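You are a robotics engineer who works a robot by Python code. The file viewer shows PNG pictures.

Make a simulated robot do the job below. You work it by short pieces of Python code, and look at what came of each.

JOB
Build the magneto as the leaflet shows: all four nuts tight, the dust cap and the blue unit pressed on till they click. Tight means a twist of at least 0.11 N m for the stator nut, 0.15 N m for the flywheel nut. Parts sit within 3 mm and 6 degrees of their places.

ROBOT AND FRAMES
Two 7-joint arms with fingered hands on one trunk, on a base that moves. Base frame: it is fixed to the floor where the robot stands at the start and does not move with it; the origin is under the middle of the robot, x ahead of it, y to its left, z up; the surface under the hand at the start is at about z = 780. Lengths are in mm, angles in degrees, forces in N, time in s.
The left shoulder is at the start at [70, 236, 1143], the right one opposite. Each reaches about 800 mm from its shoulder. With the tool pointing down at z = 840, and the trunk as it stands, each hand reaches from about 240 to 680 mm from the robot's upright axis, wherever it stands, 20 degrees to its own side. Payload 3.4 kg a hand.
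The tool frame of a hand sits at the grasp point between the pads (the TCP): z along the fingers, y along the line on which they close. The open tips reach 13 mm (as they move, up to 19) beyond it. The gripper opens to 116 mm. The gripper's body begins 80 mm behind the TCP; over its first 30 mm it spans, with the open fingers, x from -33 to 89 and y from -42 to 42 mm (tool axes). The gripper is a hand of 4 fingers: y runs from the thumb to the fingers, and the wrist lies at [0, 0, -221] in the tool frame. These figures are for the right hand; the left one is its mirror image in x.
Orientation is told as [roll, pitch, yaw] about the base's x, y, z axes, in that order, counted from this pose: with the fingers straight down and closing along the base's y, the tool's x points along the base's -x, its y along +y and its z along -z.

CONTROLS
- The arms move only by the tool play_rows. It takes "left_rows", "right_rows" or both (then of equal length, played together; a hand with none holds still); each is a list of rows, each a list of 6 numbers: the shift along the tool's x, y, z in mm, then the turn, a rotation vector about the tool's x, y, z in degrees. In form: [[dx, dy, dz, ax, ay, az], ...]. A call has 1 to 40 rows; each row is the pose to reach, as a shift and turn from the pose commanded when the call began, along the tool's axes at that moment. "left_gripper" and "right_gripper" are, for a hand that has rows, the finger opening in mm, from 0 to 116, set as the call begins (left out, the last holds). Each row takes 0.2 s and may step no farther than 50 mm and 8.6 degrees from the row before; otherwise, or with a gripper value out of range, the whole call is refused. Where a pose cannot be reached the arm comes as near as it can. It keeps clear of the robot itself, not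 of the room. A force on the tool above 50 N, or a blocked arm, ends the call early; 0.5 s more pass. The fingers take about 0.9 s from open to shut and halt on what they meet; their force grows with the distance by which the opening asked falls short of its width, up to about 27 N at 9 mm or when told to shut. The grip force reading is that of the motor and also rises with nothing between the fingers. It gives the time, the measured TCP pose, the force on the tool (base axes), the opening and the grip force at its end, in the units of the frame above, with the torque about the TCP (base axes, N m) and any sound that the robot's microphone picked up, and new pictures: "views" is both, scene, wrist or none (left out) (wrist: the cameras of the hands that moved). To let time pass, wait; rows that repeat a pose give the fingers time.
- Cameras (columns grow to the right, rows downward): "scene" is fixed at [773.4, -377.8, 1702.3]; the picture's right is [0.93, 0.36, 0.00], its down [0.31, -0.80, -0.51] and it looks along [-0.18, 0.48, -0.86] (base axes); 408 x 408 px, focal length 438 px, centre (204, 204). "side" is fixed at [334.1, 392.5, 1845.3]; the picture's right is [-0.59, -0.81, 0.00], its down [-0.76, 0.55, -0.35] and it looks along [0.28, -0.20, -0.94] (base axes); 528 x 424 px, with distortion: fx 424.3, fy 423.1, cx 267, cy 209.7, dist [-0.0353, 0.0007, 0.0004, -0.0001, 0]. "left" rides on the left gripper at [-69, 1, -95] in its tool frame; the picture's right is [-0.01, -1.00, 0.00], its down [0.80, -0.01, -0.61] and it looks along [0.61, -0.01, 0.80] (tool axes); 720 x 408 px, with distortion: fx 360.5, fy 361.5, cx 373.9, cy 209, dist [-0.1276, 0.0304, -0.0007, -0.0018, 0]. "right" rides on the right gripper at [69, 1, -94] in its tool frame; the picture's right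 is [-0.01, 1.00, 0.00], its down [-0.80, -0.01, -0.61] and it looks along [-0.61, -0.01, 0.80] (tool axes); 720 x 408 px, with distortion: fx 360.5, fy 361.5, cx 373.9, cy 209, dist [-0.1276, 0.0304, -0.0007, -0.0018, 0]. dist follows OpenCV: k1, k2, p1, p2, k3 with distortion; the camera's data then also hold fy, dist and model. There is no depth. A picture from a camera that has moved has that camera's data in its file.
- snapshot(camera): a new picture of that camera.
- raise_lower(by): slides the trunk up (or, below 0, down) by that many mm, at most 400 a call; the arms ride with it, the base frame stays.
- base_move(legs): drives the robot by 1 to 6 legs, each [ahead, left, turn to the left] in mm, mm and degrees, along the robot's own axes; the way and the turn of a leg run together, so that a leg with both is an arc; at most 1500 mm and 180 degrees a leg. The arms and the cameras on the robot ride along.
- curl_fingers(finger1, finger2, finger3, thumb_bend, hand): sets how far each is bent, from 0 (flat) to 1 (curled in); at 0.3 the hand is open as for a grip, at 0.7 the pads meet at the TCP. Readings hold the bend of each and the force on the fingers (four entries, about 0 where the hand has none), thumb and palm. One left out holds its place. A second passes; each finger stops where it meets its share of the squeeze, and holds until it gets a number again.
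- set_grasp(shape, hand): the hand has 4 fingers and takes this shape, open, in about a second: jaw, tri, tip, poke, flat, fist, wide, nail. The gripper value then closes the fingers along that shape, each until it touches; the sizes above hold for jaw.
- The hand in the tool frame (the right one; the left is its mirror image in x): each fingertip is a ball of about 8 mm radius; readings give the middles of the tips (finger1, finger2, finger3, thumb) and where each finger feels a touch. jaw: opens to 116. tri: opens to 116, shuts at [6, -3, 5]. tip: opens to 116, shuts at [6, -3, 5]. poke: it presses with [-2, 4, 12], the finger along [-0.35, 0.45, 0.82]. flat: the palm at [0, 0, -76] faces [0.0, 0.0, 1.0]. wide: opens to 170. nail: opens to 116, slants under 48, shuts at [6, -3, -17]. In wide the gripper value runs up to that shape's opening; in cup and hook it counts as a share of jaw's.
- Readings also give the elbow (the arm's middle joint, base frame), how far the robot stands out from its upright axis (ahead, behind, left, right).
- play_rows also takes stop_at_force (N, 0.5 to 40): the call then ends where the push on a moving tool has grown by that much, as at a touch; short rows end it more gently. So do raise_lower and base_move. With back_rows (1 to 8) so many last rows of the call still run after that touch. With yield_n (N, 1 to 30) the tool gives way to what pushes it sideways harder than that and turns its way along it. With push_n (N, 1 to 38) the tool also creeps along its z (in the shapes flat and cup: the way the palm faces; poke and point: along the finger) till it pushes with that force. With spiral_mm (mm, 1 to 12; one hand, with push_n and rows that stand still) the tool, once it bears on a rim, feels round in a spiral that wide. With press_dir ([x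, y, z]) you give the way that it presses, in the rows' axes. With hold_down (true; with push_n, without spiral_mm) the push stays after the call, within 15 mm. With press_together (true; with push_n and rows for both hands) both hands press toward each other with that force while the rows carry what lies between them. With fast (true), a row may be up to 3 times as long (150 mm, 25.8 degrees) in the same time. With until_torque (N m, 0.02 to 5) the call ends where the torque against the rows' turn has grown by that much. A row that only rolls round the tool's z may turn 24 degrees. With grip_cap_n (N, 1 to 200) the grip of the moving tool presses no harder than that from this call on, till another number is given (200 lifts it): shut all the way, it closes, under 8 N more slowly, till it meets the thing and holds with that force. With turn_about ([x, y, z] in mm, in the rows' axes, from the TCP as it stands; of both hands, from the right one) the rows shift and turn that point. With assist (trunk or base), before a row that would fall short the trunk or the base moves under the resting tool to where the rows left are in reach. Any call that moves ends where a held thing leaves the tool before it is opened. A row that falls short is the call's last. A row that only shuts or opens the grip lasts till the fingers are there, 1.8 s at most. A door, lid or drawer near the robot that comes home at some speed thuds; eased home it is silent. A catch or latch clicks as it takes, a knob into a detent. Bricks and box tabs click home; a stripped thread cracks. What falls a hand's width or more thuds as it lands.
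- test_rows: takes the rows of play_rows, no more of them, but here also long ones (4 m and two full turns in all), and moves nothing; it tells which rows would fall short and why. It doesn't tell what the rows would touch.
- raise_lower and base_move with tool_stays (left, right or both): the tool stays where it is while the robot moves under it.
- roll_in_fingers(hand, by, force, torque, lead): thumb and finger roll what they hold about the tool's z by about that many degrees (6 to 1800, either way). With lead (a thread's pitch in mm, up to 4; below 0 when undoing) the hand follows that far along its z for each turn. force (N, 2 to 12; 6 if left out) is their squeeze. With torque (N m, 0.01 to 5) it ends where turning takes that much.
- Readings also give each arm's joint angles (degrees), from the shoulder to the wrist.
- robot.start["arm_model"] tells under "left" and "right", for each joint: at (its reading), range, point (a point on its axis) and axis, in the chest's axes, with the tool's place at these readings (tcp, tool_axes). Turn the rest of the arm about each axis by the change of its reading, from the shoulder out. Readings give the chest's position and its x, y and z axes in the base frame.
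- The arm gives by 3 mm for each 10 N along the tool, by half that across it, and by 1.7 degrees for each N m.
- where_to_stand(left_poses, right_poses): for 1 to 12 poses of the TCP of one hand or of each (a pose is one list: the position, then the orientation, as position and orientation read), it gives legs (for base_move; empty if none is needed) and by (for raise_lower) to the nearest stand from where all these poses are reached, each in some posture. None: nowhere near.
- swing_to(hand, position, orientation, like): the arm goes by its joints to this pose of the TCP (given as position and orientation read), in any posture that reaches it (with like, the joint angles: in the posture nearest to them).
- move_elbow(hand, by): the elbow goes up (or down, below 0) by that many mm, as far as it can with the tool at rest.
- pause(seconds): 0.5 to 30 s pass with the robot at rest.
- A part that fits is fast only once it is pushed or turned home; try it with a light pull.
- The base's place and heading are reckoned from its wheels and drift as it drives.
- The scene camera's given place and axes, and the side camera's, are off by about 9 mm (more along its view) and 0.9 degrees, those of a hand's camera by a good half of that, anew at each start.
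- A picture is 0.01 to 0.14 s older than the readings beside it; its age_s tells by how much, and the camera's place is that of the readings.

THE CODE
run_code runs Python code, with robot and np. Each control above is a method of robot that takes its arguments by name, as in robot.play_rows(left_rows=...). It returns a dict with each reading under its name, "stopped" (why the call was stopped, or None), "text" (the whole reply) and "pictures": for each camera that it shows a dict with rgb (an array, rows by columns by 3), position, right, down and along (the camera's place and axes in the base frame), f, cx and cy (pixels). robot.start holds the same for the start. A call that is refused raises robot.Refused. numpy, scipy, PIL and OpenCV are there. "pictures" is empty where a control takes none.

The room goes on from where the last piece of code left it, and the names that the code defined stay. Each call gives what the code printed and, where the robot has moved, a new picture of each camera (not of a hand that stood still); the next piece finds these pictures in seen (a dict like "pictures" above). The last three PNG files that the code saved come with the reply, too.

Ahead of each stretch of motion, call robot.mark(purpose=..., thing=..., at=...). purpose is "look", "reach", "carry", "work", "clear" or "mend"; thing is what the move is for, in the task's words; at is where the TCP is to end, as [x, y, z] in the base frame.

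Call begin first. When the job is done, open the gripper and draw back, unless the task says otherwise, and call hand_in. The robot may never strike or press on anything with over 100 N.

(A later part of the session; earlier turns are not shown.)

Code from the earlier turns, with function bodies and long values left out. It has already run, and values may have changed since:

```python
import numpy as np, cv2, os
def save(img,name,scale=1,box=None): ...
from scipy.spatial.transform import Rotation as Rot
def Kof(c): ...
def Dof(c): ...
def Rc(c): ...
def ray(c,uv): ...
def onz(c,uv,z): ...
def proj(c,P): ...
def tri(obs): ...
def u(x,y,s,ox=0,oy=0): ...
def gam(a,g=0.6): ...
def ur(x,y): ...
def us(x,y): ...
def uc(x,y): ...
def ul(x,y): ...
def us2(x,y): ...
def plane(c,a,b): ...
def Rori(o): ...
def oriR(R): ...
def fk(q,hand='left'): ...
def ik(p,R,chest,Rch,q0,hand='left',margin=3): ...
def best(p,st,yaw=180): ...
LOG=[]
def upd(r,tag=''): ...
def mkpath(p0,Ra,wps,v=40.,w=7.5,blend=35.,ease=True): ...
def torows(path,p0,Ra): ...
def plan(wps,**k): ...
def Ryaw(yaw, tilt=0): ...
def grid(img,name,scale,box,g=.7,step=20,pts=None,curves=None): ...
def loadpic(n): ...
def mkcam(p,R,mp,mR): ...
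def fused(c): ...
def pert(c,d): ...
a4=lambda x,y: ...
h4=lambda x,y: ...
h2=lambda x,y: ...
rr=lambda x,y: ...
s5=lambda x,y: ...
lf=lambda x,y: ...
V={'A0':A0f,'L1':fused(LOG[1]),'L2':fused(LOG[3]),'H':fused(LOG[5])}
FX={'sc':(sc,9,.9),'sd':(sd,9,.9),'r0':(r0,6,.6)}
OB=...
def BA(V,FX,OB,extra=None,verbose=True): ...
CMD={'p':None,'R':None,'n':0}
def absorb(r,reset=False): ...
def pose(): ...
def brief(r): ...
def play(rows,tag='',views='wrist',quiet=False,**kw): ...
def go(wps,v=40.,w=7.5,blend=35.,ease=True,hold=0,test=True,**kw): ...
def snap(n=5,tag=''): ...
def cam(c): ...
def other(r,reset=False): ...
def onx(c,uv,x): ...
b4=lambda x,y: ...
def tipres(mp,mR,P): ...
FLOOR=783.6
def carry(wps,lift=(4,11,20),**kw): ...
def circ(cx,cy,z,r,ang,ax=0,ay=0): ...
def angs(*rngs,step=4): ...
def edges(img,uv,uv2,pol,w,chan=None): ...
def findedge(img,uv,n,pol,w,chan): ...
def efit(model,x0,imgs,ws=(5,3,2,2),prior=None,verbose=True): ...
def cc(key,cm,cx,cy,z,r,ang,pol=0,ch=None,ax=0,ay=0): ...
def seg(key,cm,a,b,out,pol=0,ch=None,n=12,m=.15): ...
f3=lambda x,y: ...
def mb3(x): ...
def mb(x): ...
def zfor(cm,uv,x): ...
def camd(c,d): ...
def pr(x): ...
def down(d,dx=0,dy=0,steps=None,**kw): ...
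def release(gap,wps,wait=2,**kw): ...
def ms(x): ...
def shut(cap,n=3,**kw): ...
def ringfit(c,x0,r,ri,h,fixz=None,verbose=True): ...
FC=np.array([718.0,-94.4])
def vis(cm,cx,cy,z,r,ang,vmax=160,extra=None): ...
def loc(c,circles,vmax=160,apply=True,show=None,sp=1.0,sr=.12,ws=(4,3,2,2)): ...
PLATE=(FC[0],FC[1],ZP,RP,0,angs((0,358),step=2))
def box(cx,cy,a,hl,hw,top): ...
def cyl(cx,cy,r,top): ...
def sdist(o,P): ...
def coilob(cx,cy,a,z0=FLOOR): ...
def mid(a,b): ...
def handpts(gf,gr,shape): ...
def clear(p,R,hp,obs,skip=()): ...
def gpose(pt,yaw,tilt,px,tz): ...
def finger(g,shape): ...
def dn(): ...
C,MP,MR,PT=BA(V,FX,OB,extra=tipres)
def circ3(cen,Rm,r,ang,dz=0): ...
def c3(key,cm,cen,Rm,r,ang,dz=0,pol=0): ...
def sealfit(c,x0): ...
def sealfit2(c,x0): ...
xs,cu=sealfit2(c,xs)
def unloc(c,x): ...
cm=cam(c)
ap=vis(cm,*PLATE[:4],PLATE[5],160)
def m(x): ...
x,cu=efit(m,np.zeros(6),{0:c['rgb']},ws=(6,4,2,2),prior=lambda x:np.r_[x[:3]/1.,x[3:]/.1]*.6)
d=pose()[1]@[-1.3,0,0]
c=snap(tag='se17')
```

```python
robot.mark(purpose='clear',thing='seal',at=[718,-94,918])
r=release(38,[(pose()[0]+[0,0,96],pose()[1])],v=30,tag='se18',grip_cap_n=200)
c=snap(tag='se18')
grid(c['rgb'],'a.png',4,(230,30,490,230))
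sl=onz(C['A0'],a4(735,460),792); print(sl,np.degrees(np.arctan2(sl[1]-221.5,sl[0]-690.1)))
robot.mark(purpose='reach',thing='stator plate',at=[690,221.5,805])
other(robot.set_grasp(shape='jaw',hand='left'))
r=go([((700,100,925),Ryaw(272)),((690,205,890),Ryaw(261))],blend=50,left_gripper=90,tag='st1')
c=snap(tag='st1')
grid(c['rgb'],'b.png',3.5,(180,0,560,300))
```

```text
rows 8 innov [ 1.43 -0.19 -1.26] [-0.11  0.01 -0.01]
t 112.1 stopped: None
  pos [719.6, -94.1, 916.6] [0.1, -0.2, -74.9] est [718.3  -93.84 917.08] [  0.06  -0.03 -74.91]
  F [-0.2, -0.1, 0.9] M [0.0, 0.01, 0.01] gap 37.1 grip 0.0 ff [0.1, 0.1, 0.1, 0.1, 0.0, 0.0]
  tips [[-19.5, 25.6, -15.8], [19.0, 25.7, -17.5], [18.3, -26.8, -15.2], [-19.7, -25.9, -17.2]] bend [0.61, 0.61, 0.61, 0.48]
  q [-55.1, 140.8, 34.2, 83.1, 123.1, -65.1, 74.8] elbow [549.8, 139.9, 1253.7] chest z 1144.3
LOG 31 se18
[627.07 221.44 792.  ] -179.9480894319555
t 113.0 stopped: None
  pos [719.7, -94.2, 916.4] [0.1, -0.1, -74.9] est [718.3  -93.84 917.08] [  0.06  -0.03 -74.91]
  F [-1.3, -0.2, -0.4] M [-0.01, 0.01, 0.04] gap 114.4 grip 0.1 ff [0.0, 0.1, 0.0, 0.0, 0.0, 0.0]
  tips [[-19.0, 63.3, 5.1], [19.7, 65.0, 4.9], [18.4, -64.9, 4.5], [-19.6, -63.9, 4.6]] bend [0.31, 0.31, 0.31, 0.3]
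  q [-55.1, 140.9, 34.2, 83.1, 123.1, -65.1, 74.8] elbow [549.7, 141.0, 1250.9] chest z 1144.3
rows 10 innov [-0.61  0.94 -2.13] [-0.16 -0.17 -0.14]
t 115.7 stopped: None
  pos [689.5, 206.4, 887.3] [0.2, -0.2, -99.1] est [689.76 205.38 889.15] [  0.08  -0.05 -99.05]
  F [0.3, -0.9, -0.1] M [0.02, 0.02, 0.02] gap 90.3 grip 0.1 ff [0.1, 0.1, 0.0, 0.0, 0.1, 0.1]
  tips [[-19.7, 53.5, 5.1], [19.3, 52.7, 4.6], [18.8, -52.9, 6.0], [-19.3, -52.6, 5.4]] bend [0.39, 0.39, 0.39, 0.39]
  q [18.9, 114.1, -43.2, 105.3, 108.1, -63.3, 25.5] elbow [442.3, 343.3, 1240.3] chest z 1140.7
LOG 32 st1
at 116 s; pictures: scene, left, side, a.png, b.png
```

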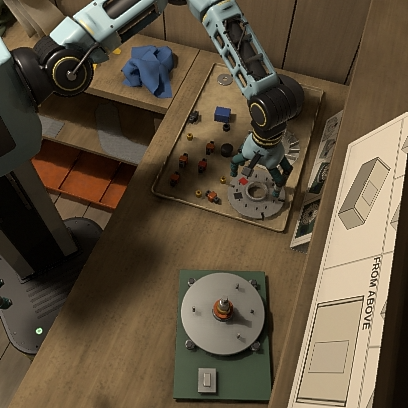

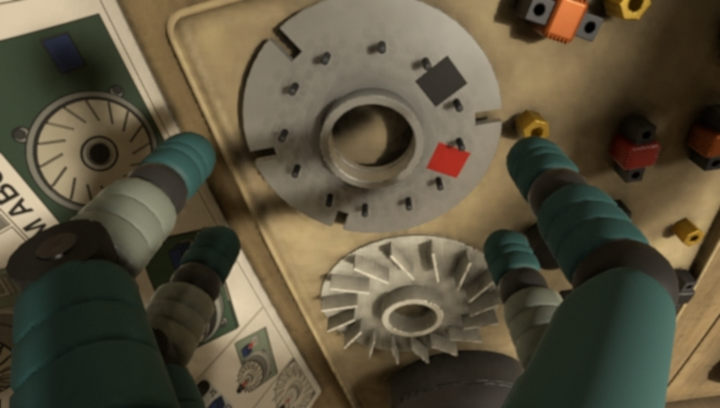

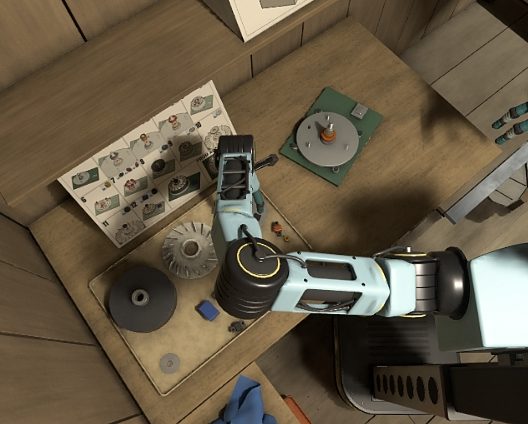

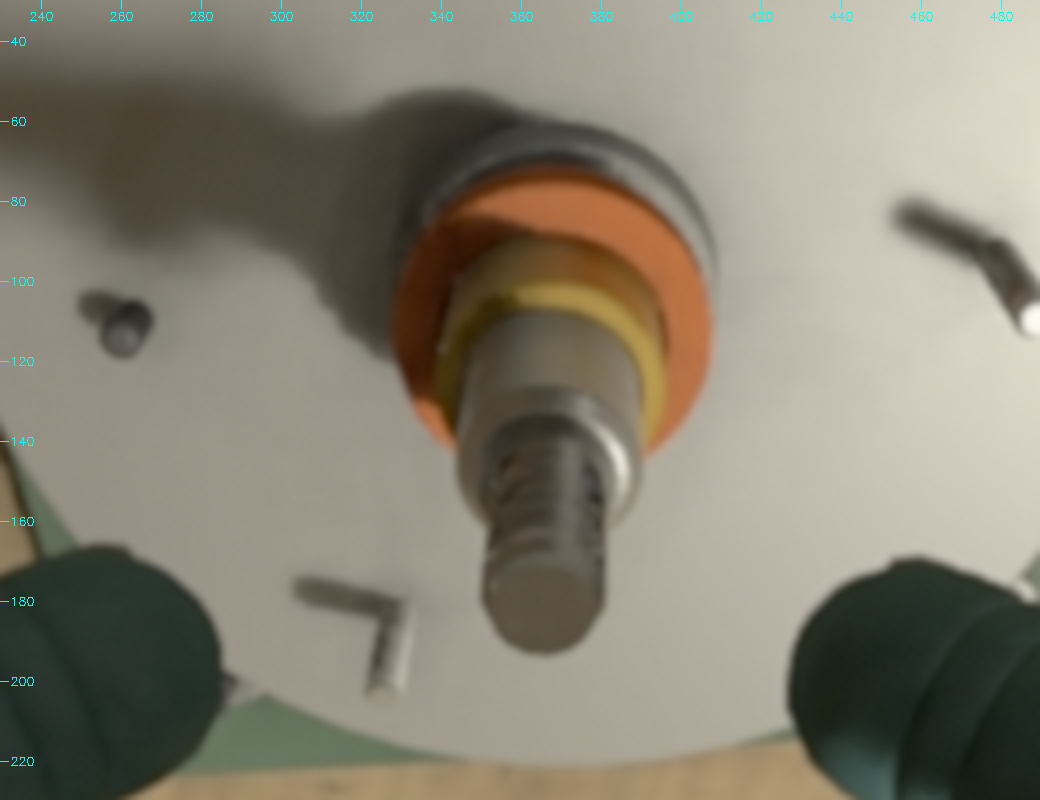

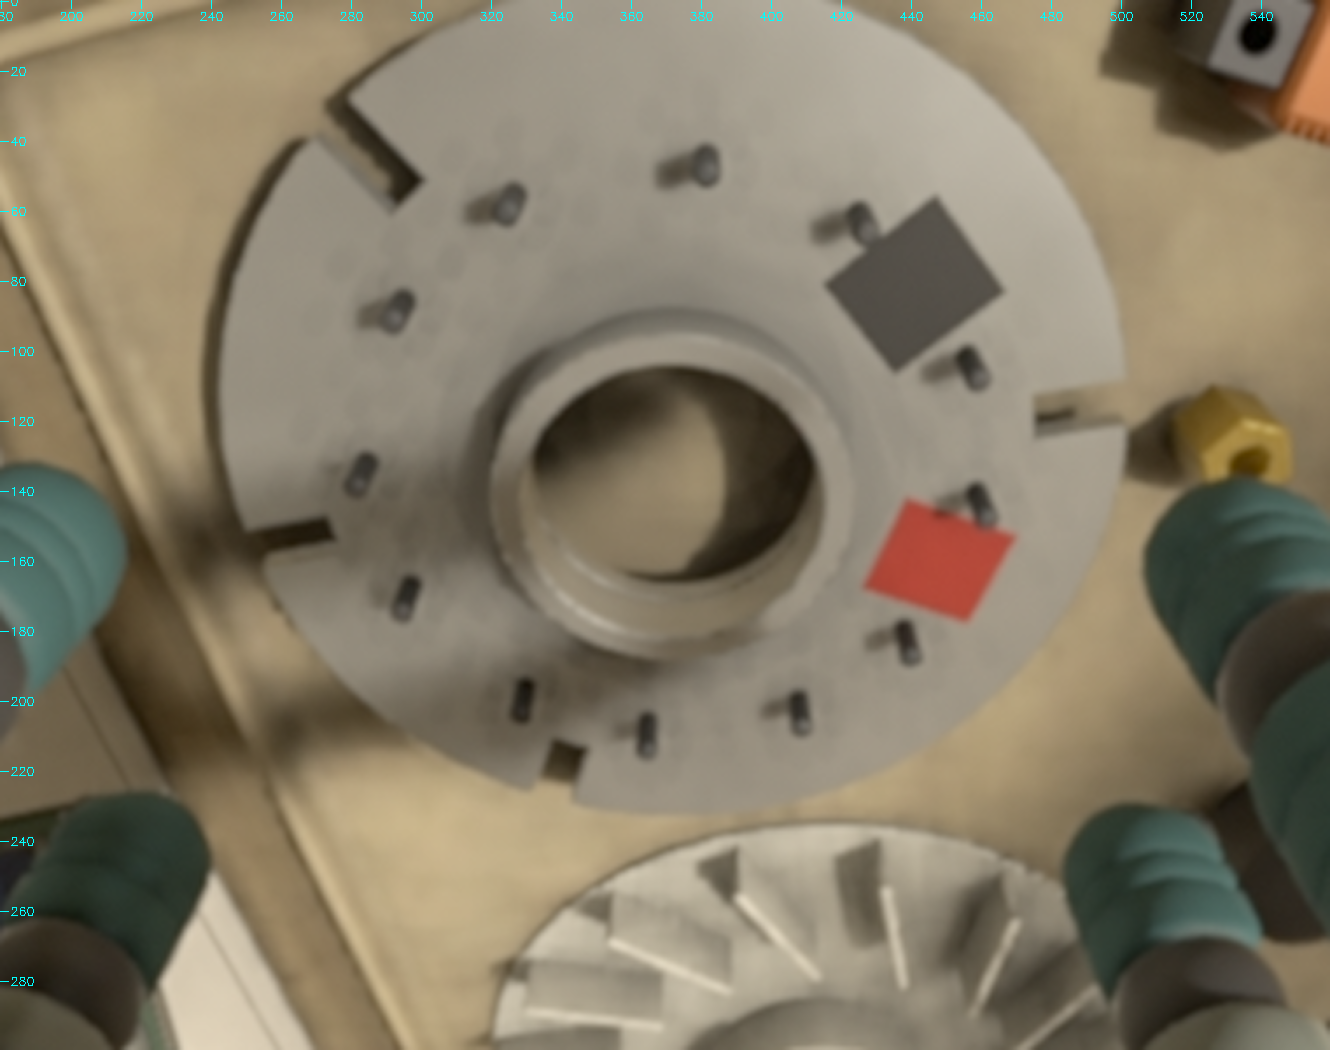

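```python
g35=lambda x,y:u(x,y,3.5,180,0)
V['ST']=(c['pe'],c['Re'])
# pin tops, counter-clockwise from the red/black slot (black side first)
pinsST=[(978,378),(868,232),(706,172),(507,213),(395,320),(357,485),(402,611),(522,714),(646,750),(801,727),(911,655),(986,517)]
pinsA0=[(695,405),(700,303),(664,218),(576,134),(485,103),(391,127),(351,191),(357,292),(400,375),(487,446),(566,472),(652,453)]
for i in range(12): OB[f'p{i}']={'ST':g35(*pinsST[i]),'A0':a4(*pinsA0[i])}
for n,a,b in [('bkA',(936,196),(750,331)),('bkB',(1003,291),(745,387)),('bkC',(896,373),(676,363)),('bkD',(824,286),(680,309)),('rdA',(1015,537),(662,480)),('rdB',(968,622),(613,491)),('rdC',(863,588),(581,429)),('rdD',(908,498),(633,418))]:
    OB[n]={'ST':g35(*a),'A0':a4(*b)}
OB['stator']['ST']=g35(672,499); OB['nut2']['ST']=g35(1249,460); OB['fan']['ST']=(412.5,319)
OB['c4a']={'ST':g35(1258,35),'A0':a4(907,418)}; OB['c4b']={'ST':(591,28),'A0':a4(953,509)}
OB['nut3']['ST']=(635,1.5); OB['nut1']['ST']=(692,238); OB['above']['ST']=(99,153)
C,MP,MR,PT=BA(V,FX,OB,extra=tipres); ct=mkcam(np.zeros(3),np.eye(3),MP,MR)
```

```text
mount [-71.4   -4.34 -88.28] [-0.23 -0.33 -0.43] +- [0.46 0.25 0.44 0.13 0.1  0.09]
A0 [ 0.27 -0.37  0.95  0.09 -0.17  0.06]
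L1 [-0.35  0.21 -0.75 -0.03  0.06  0.02]
L2 [-0.32 -0.03  0.12 -0.02  0.02 -0.03]
H [ 0.62 -0.12  0.24  0.08 -0.28  0.1 ]
B2 [-0.07  0.13 -0.13 -0.05 -0.06 -0.06]
B3 [ 0.45  0.19  0.3   0.01 -0.   -0.02]
B6 [-0.22  0.29 -0.2  -0.11  0.03  0.05]
SE [-0.74 -0.06  0.16 -0.   -0.    0.01]
SE2 [-0.06 -0.2  -0.06  0.03  0.01 -0.27]
ST [ 0.26  0.01 -0.64 -0.13  0.1   0.03]
sc [10.21  2.94 -5.95  0.79  0.02  0.47]
sd [ 3.43 -8.69  6.19  0.43 -0.01 -0.28]
r0 [ 1.06  0.81  1.23 -0.08  0.35 -0.05]
nut1 [467.38 329.95 797.82] {}
nut2 [599.89 230.38 798.12] {}
nut3 [557.93 168.08 798.07] {}
bk- [449.17 384.75 800.4 ] {}
bk+ [450.62 411.55 799.68] {}
bnut [546.52 399.05 795.32] {'A0': (np.float64(-1.3), np.float64(-0.9))}
fan [681.07 382.22 801.42] {'A0': (np.float64(0.5), np.float64(1.3)), 'ST': (np.float64(-0.3), np.float64(-0.9))}
c2+ [482.74 262.4  800.31] {}
c2- [484.08 234.71 800.43] {}
c1- [486.51 173.2  800.6 ] {}
c1+ [485.63 200.79 800.03] {}
red- [535.9  237.21 800.45] {}
red+ [534.6  264.91 800.55] {'r0': (np.float64(-0.0), np.float64(1.0))}
c3- [532.69 299.45 800.29] {'SE': (np.float64(0.5), np.float64(-1.0)), 'SE2': (np.float64(-0.9), np.float64(1.5))}
stator [689.96 220.84 806.8 ] {}
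fly [639.25 546.54 837.51] {}
bear [474.61 478.17 793.53] {}
wash [478.34 576.36 786.94] {}
seal [510.1  385.99 790.07] {}
leafBL [797.83 535.14 785.82] {'sd': (np.float64(-0.9), np.float64(0.4))}
leafBR [807.7  113.8  785.11] {}
g1 [ 922.27  284.76 1016.66] {}
g2 [805.14 363.77 791.58] {}
g3 [804.49 443.9  789.33] {}
above [826.94 195.66 824.97] {'sc': (np.float64(1.7), np.float64(-0.5))}
shaft top [717.91 -94.33 894.94] {}
studA(front) top [ 660.59 -115.36  838.18] {}
studB(left) top [728.09 -35.52 835.13] {}
studC(right) top [ 763.64 -132.51  835.02] {}
pin [773.57 -73.8  821.71] {}
c1 [595.96 -34.87 791.76] {}
c2 [771.96  31.36 791.99] {}
c3 [ 859.88 -213.53  796.33] {}
c4 [ 687.6  -279.93  794.47] {}
sock [ 735.65 -228.07  812.09] {}
bl1 [501.42 443.48 810.37] {}
bl2 [539.86 449.74 810.34] {}
bl3 [500.56 444.23 784.88] {}
c3+ [531.85 326.39 801.06] {}
p0 [643.65 208.81 804.26] {}
p1 [658.35 185.55 805.66] {'A0': (np.float64(0.2), np.float64(1.7))}
p2 [678.64 175.44 803.87] {}
p3 [705.84 177.15 802.6 ] {}
p4 [724.83 189.19 802.8 ] {}
p5 [737.39 213.09 803.3 ] {}
p6 [736.45 235.9  803.39] {}
p7 [722.96 262.42 798.64] {}
p8 [702.33 271.93 800.59] {}
p9 [674.66 270.91 800.06] {}
p10 [655.18 256.15 803.2 ] {}
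p11 [642.52 232.37 802.39] {}
bkA [647.59 184.28 797.58] {}
bkB [638.35 199.26 796.18] {}
bkC [654.45 210.29 794.97] {}
bkD [663.86 195.68 795.42] {'A0': (np.float64(-0.2), np.float64(-1.1))}
rdA [636.72 239.69 797.21] {}
rdB [643.95 257.51 793.41] {}
rdC [661.42 248.96 792.55] {}
rdD [653.51 231.1  796.16] {}
c4a [605.34 167.26 800.89] {}
c4b [579.62 177.34 801.24] {}
at 116 s; pictures: none, as the robot has not moved
```

```python
for i in range(12): OB.pop(f'p{i}')
for n in ['bkA','bkB','bkC','bkD','rdA','rdB','rdC','rdD']: OB.pop(n)
C,MP,MR,PT=BA(V,FX,OB,extra=tipres,verbose=False); ct=mkcam(np.zeros(3),np.eye(3),MP,MR); print(MP)
cm=C['ST']; cST=c
def m(x):
    cx,cy,zt,R,zh,ro,ri,rb=x
    return [cc(0,cm,cx,cy,zt,R,angs((-50,-8),(8,50),(70,110),(125,170),(190,235),step=3),0),
            cc(0,cm,cx,cy,zh,ri,angs((200,330),step=5),1),cc(0,cm,cx,cy,FLOOR,rb,angs((55,130),step=5),1),cc(0,cm,cx,cy,zh,ro,angs((0,130),step=5),0),cc(0,cm,cx,cy,zt,ro,angs((215,330),step=5),1)]
xst,cu=efit(m,[690,221,795,70,806,27,22.5,22.5],{0:c['rgb']},ws=(4,3,2,2),prior=lambda x:np.array([(x[6]-x[7])/.3]))
grid(c['rgb'],'a.png',3.5,(180,0,560,300),curves=cu)
cen=xst[:2]
def pol(p): d=p[:2]-cen; return np.round([np.hypot(*d),np.degrees(np.arctan2(d[1],d[0]))%360],1)
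print('pin feet',[pol(onz(cm,g35(*p),xst[2])) for p in [(966,358),(858,214),(705,156),(514,195),(404,301),(366,465),(410,587),(526,688),(648,722),(797,700),(904,630),(975,493)]])
for z in (803,805,807): print('pin tops',z,[tuple(pol(onz(cm,g35(*p),z))) for p in pinsST])
print('slots',[pol(onz(cm,g35(*p),xst[2])) for p in [(1034,397),(1036,438),(1127,379),(1127,425),(424,180),(391,212),(349,97),(313,135),(328,517),(337,541),(246,533),(266,560),(553,739),(588,748)]])
print('marks',[pol(onz(cm,g35(*p),xst[2])) for p in [(936,196),(1003,291),(896,373),(824,286),(1015,537),(968,622),(863,588),(908,498)]])
```

```text
[-71.45  -4.36 -88.2 ]
fit [683.94 186.99 869.4   42.24 876.55  16.04  13.4   13.4 ] | rms [(74, 0.21), (27, 0.22), (26, 0.2), (18, 0.15)]
pin feet [array([ 28.6, 195.5]), array([ 28.6, 228.6]), array([ 28.7, 256.1]), array([ 28.6, 288.8]), array([ 28.6, 316.3]), array([ 28.8, 349.8]), array([29. , 16.9]), array([29.1, 49.4]), array([29.1, 76.2]), array([ 29.1, 108.3]), array([ 29.1, 135.5]), array([ 28.7, 168.3])]
pin tops 803 [(np.float64(46.2), np.float64(151.1)), (np.float64(26.0), np.float64(181.3)), (np.float64(12.5), np.float64(245.3)), (np.float64(24.2), np.float64(335.6)), (np.float64(41.1), np.float64(2.9)), (np.float64(59.9), np.float64(26.0)), (np.float64(72.5), np.float64(42.8)), (np.float64(81.9), np.float64(62.2)), (np.float64(85.2), np.float64(77.6)), (np.float64(82.4), np.float64(96.4)), (np.float64(75.2), np.float64(112.5)), (np.float64(61.3), np.float64(132.4))]
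pin tops 805 [(np.float64(45.5), np.float64(151.8)), (np.float64(25.8), np.float64(182.6)), (np.float64(13.0), np.float64(246.0)), (np.float64(24.1), np.float64(334.2)), (np.float64(40.5), np.float64(2.1)), (np.float64(58.9), np.float64(25.5)), (np.float64(71.2), np.float64(42.6)), (np.float64(80.4), np.float64(62.1)), (np.float64(83.6), np.float64(77.6)), (np.float64(80.9), np.float64(96.5)), (np.float64(73.8), np.float64(112.7)), (np.float64(60.2), np.float64(132.9))]
pin tops 807 [(np.float64(44.8), np.float64(152.5)), (np.float64(25.6), np.float64(183.9)), (np.float64(13.4), np.float64(246.6)), (np.float64(24.0), np.float64(332.9)), (np.float64(39.9), np.float64(1.3)), (np.float64(57.9), np.float64(25.0)), (np.float64(69.9), np.float64(42.3)), (np.float64(78.9), np.float64(61.9)), (np.float64(82.0), np.float64(77.6)), (np.float64(79.4), np.float64(96.6)), (np.float64(72.4), np.float64(113.0)), (np.float64(59.2), np.float64(133.3))]
slots [array([ 33.8, 185.4]), array([ 33.9, 178.5]), array([ 42.4, 185.3]), array([ 42.4, 179.2]), array([ 33.7, 299. ]), array([ 33.7, 305.8]), array([ 42.2, 299.3]), array([ 42.3, 305.4]), array([ 33.6, 359.4]), array([33.6,  3.9]), array([42.3,  0.1]), array([41.4,  4.5]), array([34., 59.]), array([33.9, 65.7])]
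marks [array([ 33.8, 221. ]), array([ 33.7, 203.4]), array([ 22.4, 198.3]), array([ 22.1, 225.3]), array([ 33.9, 160.9]), array([ 34. , 143.4]), array([ 22.5, 138.7]), array([ 22.5, 165.8])]
at 116 s; pictures: a.png
```

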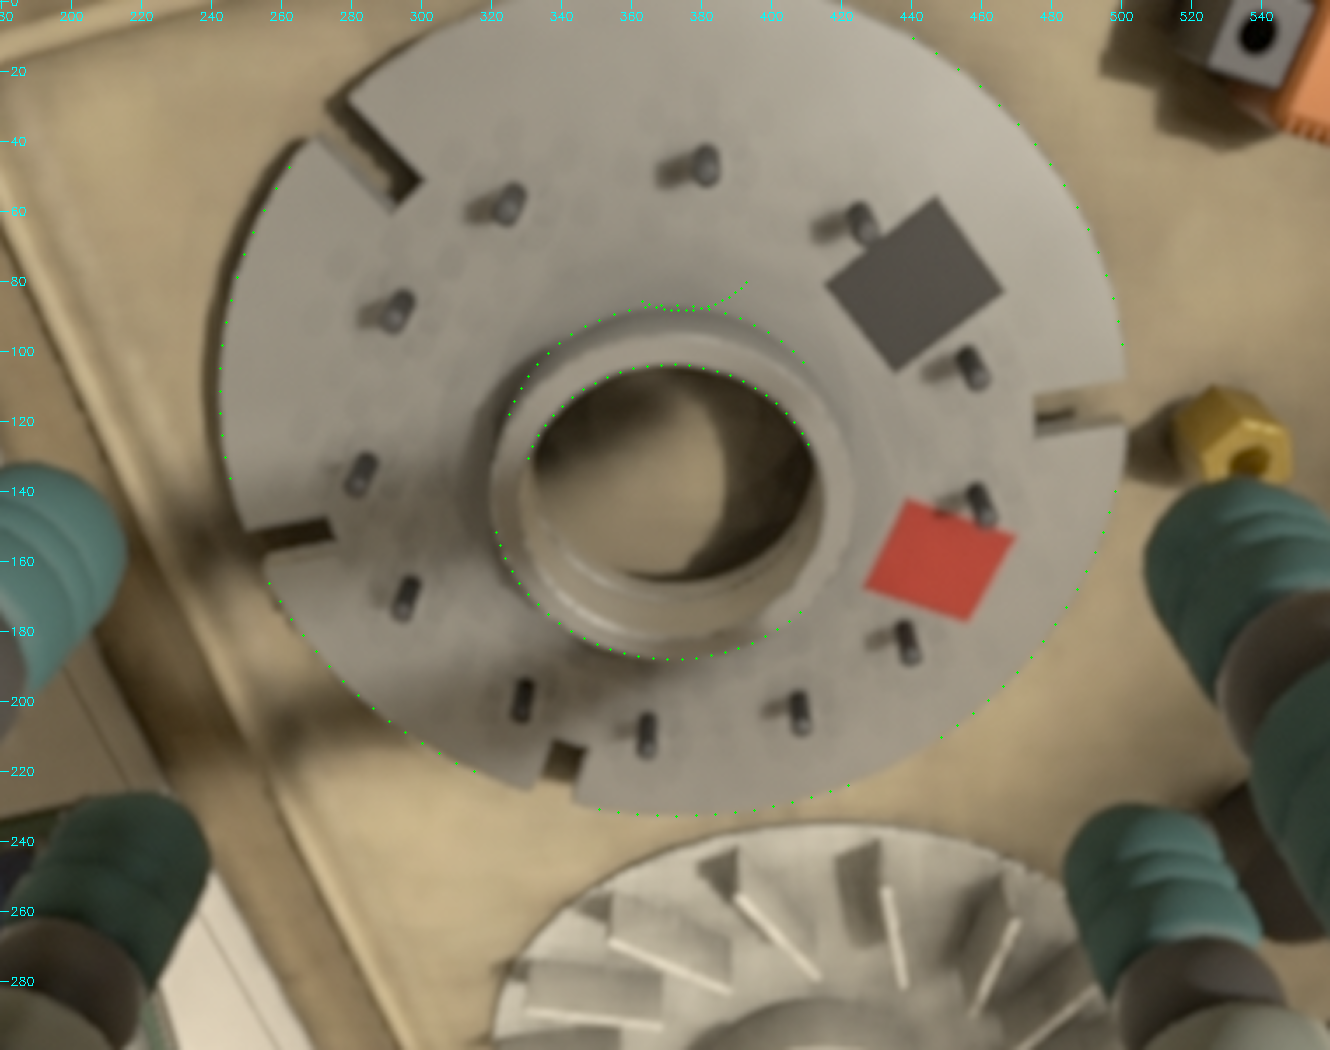

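```python
def m(x):
    cx,cy,zt,R,zh,ro,ri=x
    return [cc(0,cm,cx,cy,zt,R,angs((-50,-8),(8,50),(70,110),(125,170),(190,235),step=3),0),
            cc(0,cm,cx,cy,zh,ri,angs((200,330),step=5),1),cc(0,cm,cx,cy,zh,ro,angs((0,130),step=5),0),cc(0,cm,cx,cy,zt,ro,angs((215,330),step=5),1)]
xst,cu=efit(m,[690,221,794.6,71.7,806.7,27.2,22.7],{0:c['rgb']},ws=(3,2,2),prior=lambda x:np.array([(x[4]-806.7)/.01]))
cen=xst[:2]
def pol(p): d=p[:2]-cen; return (round(float(np.hypot(*d)),1),round(float(np.degrees(np.arctan2(d[1],d[0]))%360),1))
print('pin feet',[pol(onz(cm,g35(*p),xst[2])) for p in [(966,358),(858,214),(705,156),(514,195),(404,301),(366,465),(410,587),(526,688),(648,722),(797,700),(904,630),(975,493)]])
for z in (803,805): print('pin tops',z,[pol(onz(cm,g35(*p),z)) for p in pinsST])
print('bore bottom',[ (z,pol(onz(cm,g35(670,582),z))) for z in (783.6,786,790)], 'step',[ (z,pol(onz(cm,g35(672,600),z))) for z in (790,792,794.6)])
print('slot bottom edge',[(z,pol(onz(cm,g35(327,522),z))) for z in (786,790)])
grid(LOG[18]['rgb'],'a.png',4,(200,0,540,260)); grid(LOG[25]['rgb'],'b.png',4,(220,40,520,350)); grid(LOG[31]['rgb'],'c.png',4,(200,0,540,260))
```

```text
fit [690.41 222.47 794.59  71.5  806.7   27.15  22.68] | rms [(74, 0.21), (27, 0.22), (26, 0.2), (18, 0.15)]
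pin feet [(48.4, 195.5), (48.4, 228.6), (48.5, 256.1), (48.4, 288.8), (48.3, 316.3), (48.8, 349.8), (49.1, 16.9), (49.3, 49.4), (49.3, 76.2), (49.2, 108.3), (49.2, 135.5), (48.6, 168.3)]
pin tops 803 [(48.7, 195.6), (48.5, 228.0), (48.3, 256.0), (48.1, 288.9), (48.1, 316.0), (48.3, 349.0), (48.7, 16.5), (48.7, 49.4), (49.1, 76.1), (49.0, 108.6), (48.9, 136.0), (48.8, 168.4)]
pin tops 805 [(48.6, 196.7), (48.8, 228.7), (48.7, 256.1), (48.4, 288.3), (48.1, 315.0), (47.8, 347.8), (47.7, 15.4), (47.3, 48.8), (47.6, 76.0), (47.5, 109.2), (47.8, 137.0), (48.3, 169.6)]
bore bottom [(783.6, (26.3, 80.1)), (786, (24.9, 80.1)), (790, (22.6, 80.1))] step [(790, (26.1, 81.1)), (792, (24.9, 81.1)), (794.6, (23.3, 81.2))]
slot bottom edge [(786, (60.9, 4.1)), (790, (59.2, 2.3))]
at 116 s; pictures: a.png, b.png, c.png
```

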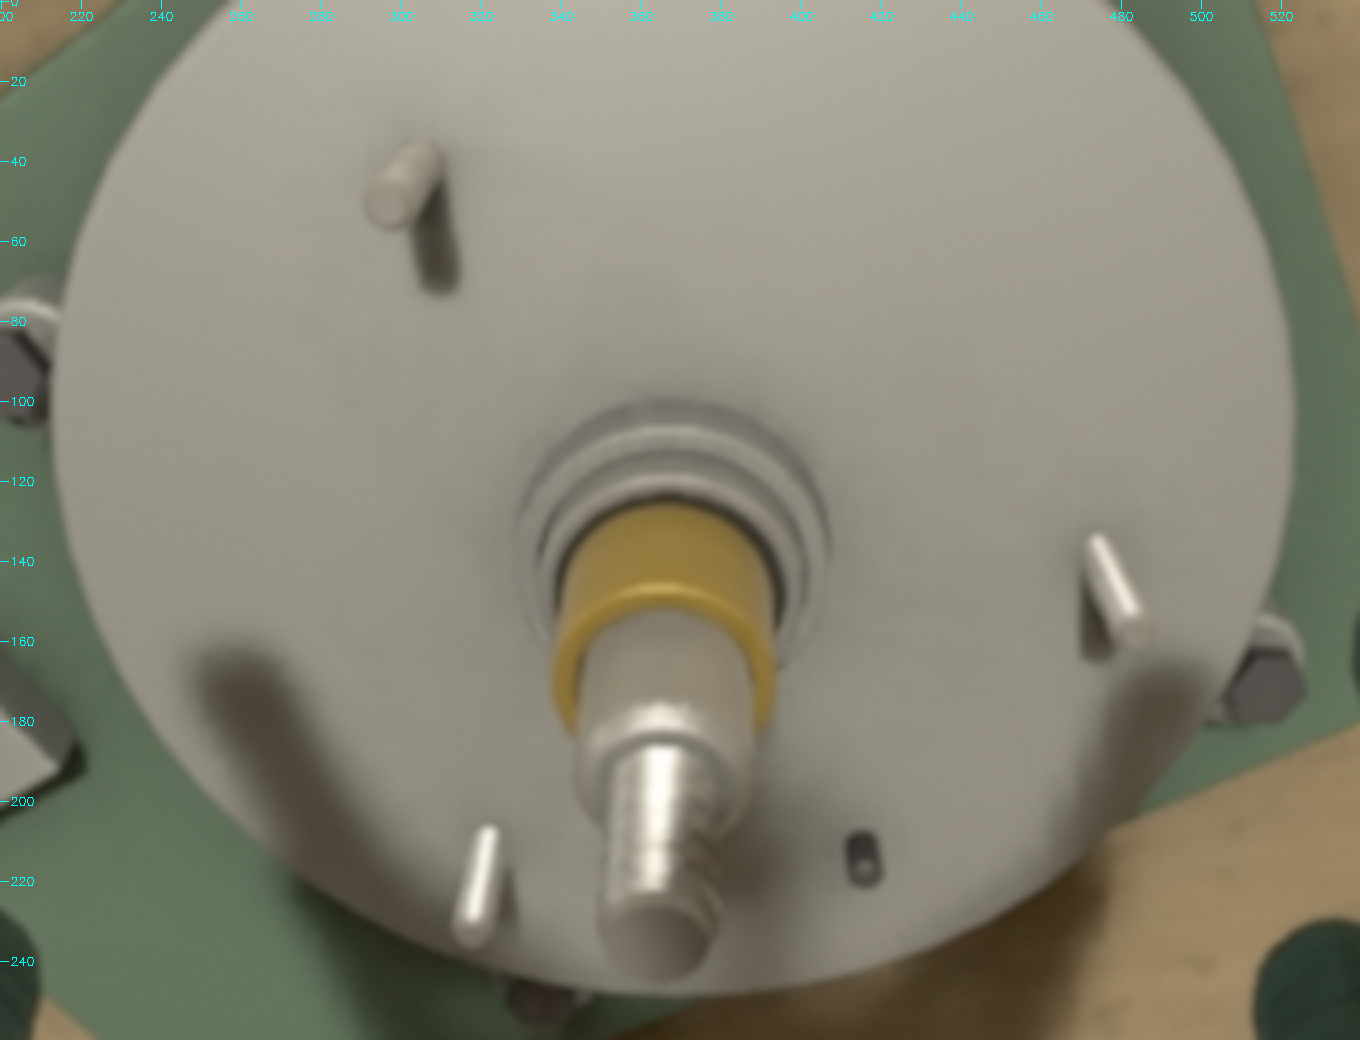

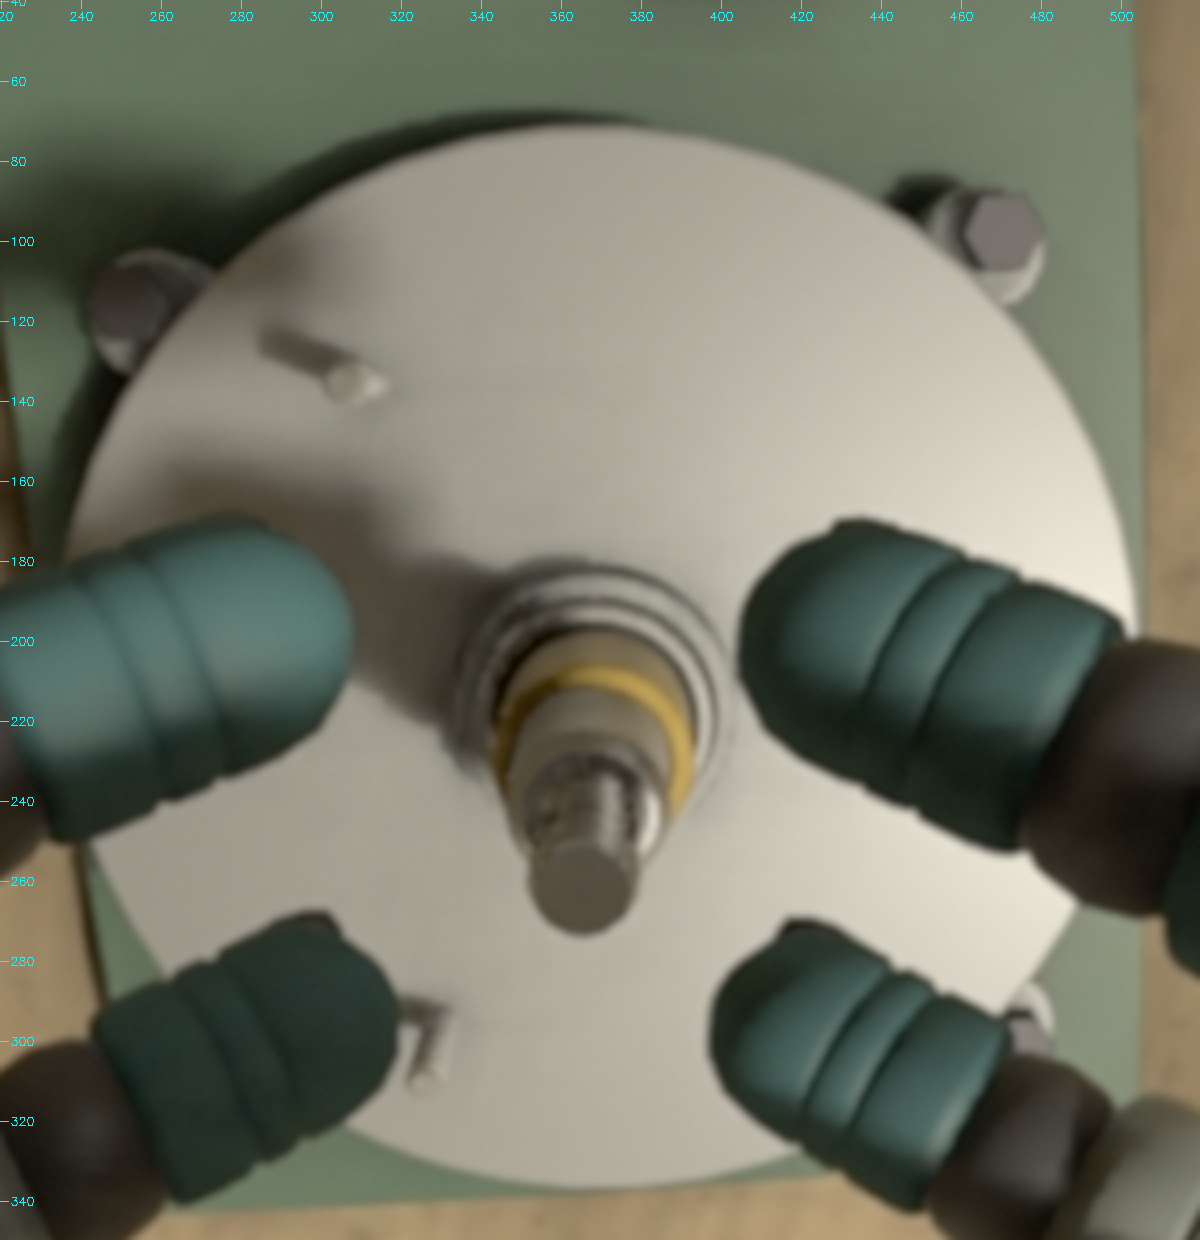

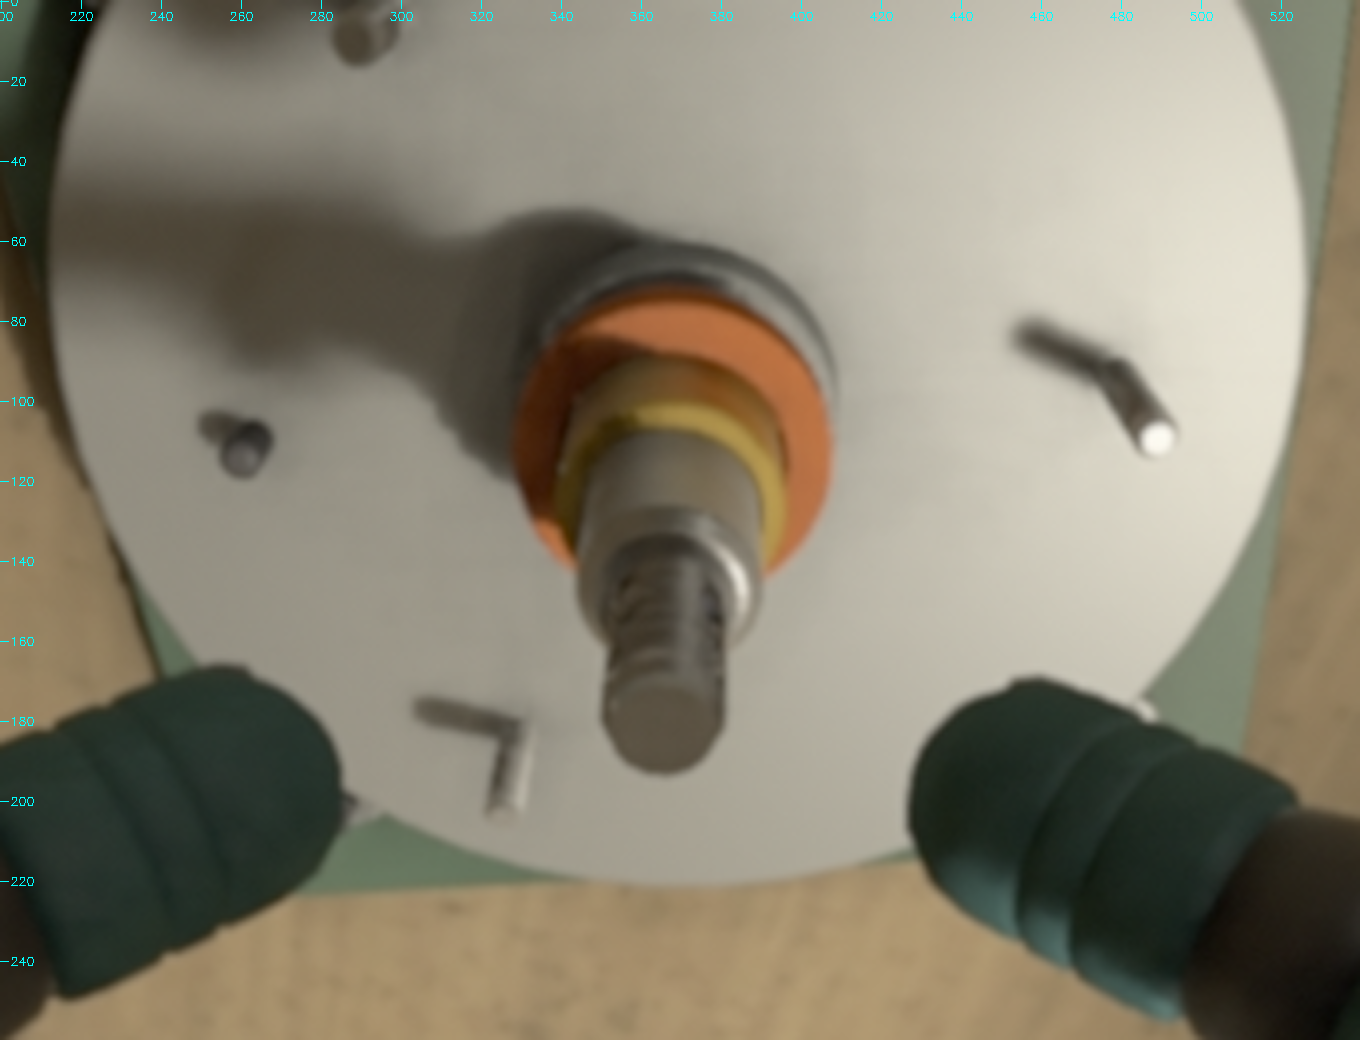

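```python
def addview(n,i,pts):
    c_=LOG[i]; p,R=fused(c_); V[n]=((p+c_['pe'])/2,Rot.from_matrix(np.array([R,c_['Re']])).mean().as_matrix())
    for k,uv in pts.items(): OB.setdefault(k,{})[n]=uv
A_,B_,C_='studA(front) top','studB(left) top','studC(right) top'
q=lambda x,y:u(x,y,4,200,0)
addview('L18',18,{A_:q(389,205),B_:q(1133,629),C_:q(470,936),'pin':q(866,874),'shaft top':q(656,941),'boltB':q(1267,686)})
addview('L31',31,{A_:q(1156,439),B_:q(503,806),C_:q(356,41),'pin':q(243,458),'shaft top':q(663,728)})
q=lambda x,y:u(x,y,4,220,40)
addview('L25',25,{C_:q(346,384),B_:q(424,1081),'shaft top':q(582,888),'boltA':q(1002,232)})
addview('L28',28,{C_:h2(470,103),A_:h2(1070,375),'pin':h2(430,370),'boltB':h2(505,556),'shaft top':u(498,998,4,230,100)})
q=lambda x,y:u(x,y,3,190,0)
addview('L16',16,{A_:q(338,130),B_:q(857,432),'boltA':q(63,253),'boltB':q(955,477)})
addview('L11',11,{A_:h2(584,13),B_:h2(1018,381),'boltA':h2(296,95),'shaft top':u(503,848,4,230,80)})
OB['boltA']['B6']=f3(210,58); OB['boltB']['B6']=f3(1026,431)
for k in (A_,B_,C_,'pin','shaft top'):
    for n in ('sc','sd'): OB[k].pop(n,None)
C,MP2,MR2,PT=BA(V,FX,OB,extra=tipres)
st=np.array([PT[k] for k in (A_,B_,C_)]); print('stud centroid',st.mean(0))
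cen=st.mean(0)[:2]; print([pol(PT[k]) for k in (A_,B_,C_,'pin','shaft top')])
```

```text
mount [-71.37  -4.23 -88.03] [-0.34 -0.27 -0.35] +- [0.41 0.22 0.4  0.11 0.08 0.08]
A0 [ 0.63  0.01  0.37  0.16 -0.17  0.05]
L1 [-0.43  0.24 -0.92 -0.05  0.08  0.02]
L2 [-0.55 -0.24  0.31 -0.06  0.02 -0.05]
H [ 0.54 -0.22  0.24  0.08 -0.27  0.1 ]
B2 [-0.1   0.12 -0.   -0.07 -0.03 -0.06]
B3 [ 0.52  0.28  0.47  0.02 -0.   -0.02]
B6 [-0.93  0.47 -0.27 -0.08  0.04  0.04]
SE [-0.81  0.14  0.19 -0.01 -0.01  0.03]
SE2 [-0.15  0.03  0.06  0.03  0.01 -0.22]
ST [ 0.31  0.16 -0.18 -0.23  0.03  0.05]
L18 [ 0.56 -0.72  0.14  0.07 -0.05  0.01]
L31 [-0.16 -0.53 -0.15  0.14  0.1   0.  ]
L25 [ 0.1   0.22 -0.4  -0.07 -0.04  0.1 ]
L28 [-0.19  0.1   0.33 -0.23  0.14 -0.1 ]
L16 [ 0.01 -0.12 -0.16 -0.04 -0.    0.01]
L11 [ 0.45 -0.02 -0.1   0.02 -0.12 -0.04]
sc [11.1   5.88 -3.33  0.61  0.07  0.47]
sd [ 1.12 -9.03  4.13  0.47 -0.15 -0.3 ]
r0 [-0.05  1.46  0.48 -0.04  0.23 -0.1 ]
nut1 [467.38 330.46 798.01] {}
nut2 [599.69 230.98 797.92] {}
nut3 [557.72 168.56 798.01] {}
bk- [449.22 385.14 800.68] {}
bk+ [450.7  411.82 799.95] {}
bnut [546.38 399.26 795.64] {'A0': (np.float64(-1.3), np.float64(-0.8))}
fan [681.02 382.26 801.68] {'A0': (np.float64(0.2), np.float64(1.2)), 'ST': (np.float64(-0.2), np.float64(-1.3))}
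c2+ [482.63 263.05 800.33] {}
c2- [483.88 235.27 800.52] {}
c1- [486.26 173.81 800.64] {}
c1+ [485.4  201.38 800.1 ] {}
red- [535.7  237.8  800.45] {}
red+ [534.39 265.51 800.59] {'r0': (np.float64(-0.0), np.float64(0.9))}
c3- [532.5  299.96 800.38] {'SE': (np.float64(0.5), np.float64(-1.0)), 'SE2': (np.float64(-0.9), np.float64(1.4))}
stator [690.03 221.78 805.9 ] {}
fly [639.27 546.4  837.91] {}
bear [474.76 478.24 793.71] {}
wash [478.58 576.33 787.19] {}
seal [510.04 386.29 790.34] {}
leafBL [797.8  534.99 786.48] {}
leafBR [807.71 114.35 785.42] {}
g1 [ 921.52  284.69 1016.9 ] {}
g2 [805.18 363.84 792.13] {}
g3 [804.51 443.84 789.94] {}
above [826.85 196.   825.43] {'sc': (np.float64(1.6), np.float64(-0.5))}
shaft top [717.5  -94.12 894.69] {'L31': (np.float64(-0.1), np.float64(-0.9))}
studA(front) top [ 661.37 -114.43  836.91] {}
studB(left) top [727.81 -35.1  834.67] {}
studC(right) top [ 763.11 -132.03  836.59] {'B6': (np.float64(-0.3), np.float64(1.3))}
pin [772.96 -73.4  821.87] {}
c1 [595.73 -34.11 791.5 ] {}
c2 [771.93  31.95 791.94] {}
c3 [ 860.06 -213.09  796.06] {}
c4 [ 687.26 -279.42  793.88] {}
sock [ 735.3  -227.57  811.75] {}
bl1 [501.41 443.6  810.66] {}
bl2 [539.77 449.82 810.67] {}
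bl3 [500.55 444.39 785.28] {}
c3+ [531.7  326.87 801.2 ] {}
c4a [605.06 167.81 800.39] {}
c4b [579.32 177.9  800.91] {}
boltB [756.57  -8.12 809.9 ] {}
boltA [ 678.11 -180.12  809.21] {}
stud centroid [717.43 -93.86 836.06]
[(59.7, 200.2), (59.7, 80.0), (59.5, 320.1), (59.2, 20.2), (0.3, 283.3)]
at 116 s; pictures: none, as the robot has not moved
```

```python
MP,MR=MP2,MR2; ct=mkcam(np.zeros(3),np.eye(3),MP,MR); FC=np.array([717.45,-93.95])
ks=[('L18',18),('L31',31),('L25',25),('L16',16)]
A_l={n:vis(C[n],*FC,811.5,86.9,angs((0,358),step=2),160) for n,i in ks}
x,_=efit(lambda x:[cc(n,C[n],x[0],x[1],x[2],x[3],A_l[n],0) for n,i in ks],[*FC,811.5,86.9],{n:LOG[i]['rgb'] for n,i in ks})
ZP,RP=x[2],x[3]; PLATE=(FC[0],FC[1],ZP,RP,0,angs((0,358),step=2))
cm=cam(cST)
def m(x):
    cx,cy,zt=x
    return [cc(0,cm,cx,cy,zt,71.5,angs((-50,-8),(8,50),(70,110),(125,170),(190,235),step=3),0),cc(0,cm,cx,cy,zt+12.1,22.68,angs((200,330),step=5),1),cc(0,cm,cx,cy,zt+12.1,27.15,angs((0,130),step=5),0)]
xs,_=efit(m,[690,222,794.6],{0:cST['rgb']},ws=(3,2,2))
Rg=Ryaw(272.3)
r=go([((xs[0],xs[1],850),Rg),((xs[0],xs[1],xs[2]+13.5+8),Rg)],v=18,blend=20,left_gripper=51,tag='st2')
c=snap(tag='st2'); cm=cam(c)
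def m(x):
    cx,cy,zt=x
    return [cc(0,cm,cx,cy,zt+12.1,22.68,angs((205,340),step=5),1),cc(0,cm,cx,cy,zt+12.1,27.15,angs((70,115),step=5),0),cc(0,cm,cx,cy,zt,27.15,angs((250,295),step=5),1),cc(0,cm,cx,cy,zt,71.5,angs((200,235),(310,340),step=3),0)]
x2,cu=efit(m,xs,{0:c['rgb']},ws=(4,3,2,2))
print(c['Re'].T@(x2-c['pe']))
grid(c['rgb'],'a.png',2,(0,0,720,408),curves=cu)
```

```text
fit [717.6  -93.98 812.5   86.15] | rms [(61, 0.13), (61, 0.27), (67, 0.42), (65, 0.25)]
fit [690.1  223.16 794.95] | rms [(74, 0.19), (27, 0.18), (26, 0.19)]
rows 7 innov [-0.17 -0.15 -1.85] [-0.18  0.24 -0.28]
t 117.5 stopped: None
  pos [690.0, 222.6, 814.2] [-0.2, -0.1, -88.0] est [690.05 223.12 815.92] [ -0.07  -0.05 -87.78]
  F [-0.4, -0.9, -0.2] M [0.0, -0.01, 0.01] gap 50.7 grip 0.2 ff [0.0, 0.1, 0.0, 0.1, 0.0, 0.0]
  tips [[-19.4, 33.0, 4.0], [19.7, 33.6, 4.0], [18.9, -32.8, 5.2], [-19.4, -34.4, 3.5]] bend [0.53, 0.53, 0.53, 0.52]
  q [14.2, 107.1, -48.0, 100.2, 103.4, -55.4, 35.2] elbow [459.2, 339.6, 1203.4] chest z 1140.7
LOG 33 st2
fit [689.51 223.38 795.04] | rms [(25, 0.66), (10, 0.23), (10, 0.53), (23, 0.21)]
[ 0.3  -0.51 20.88]
at 117 s; pictures: scene, left, side, a.png
```

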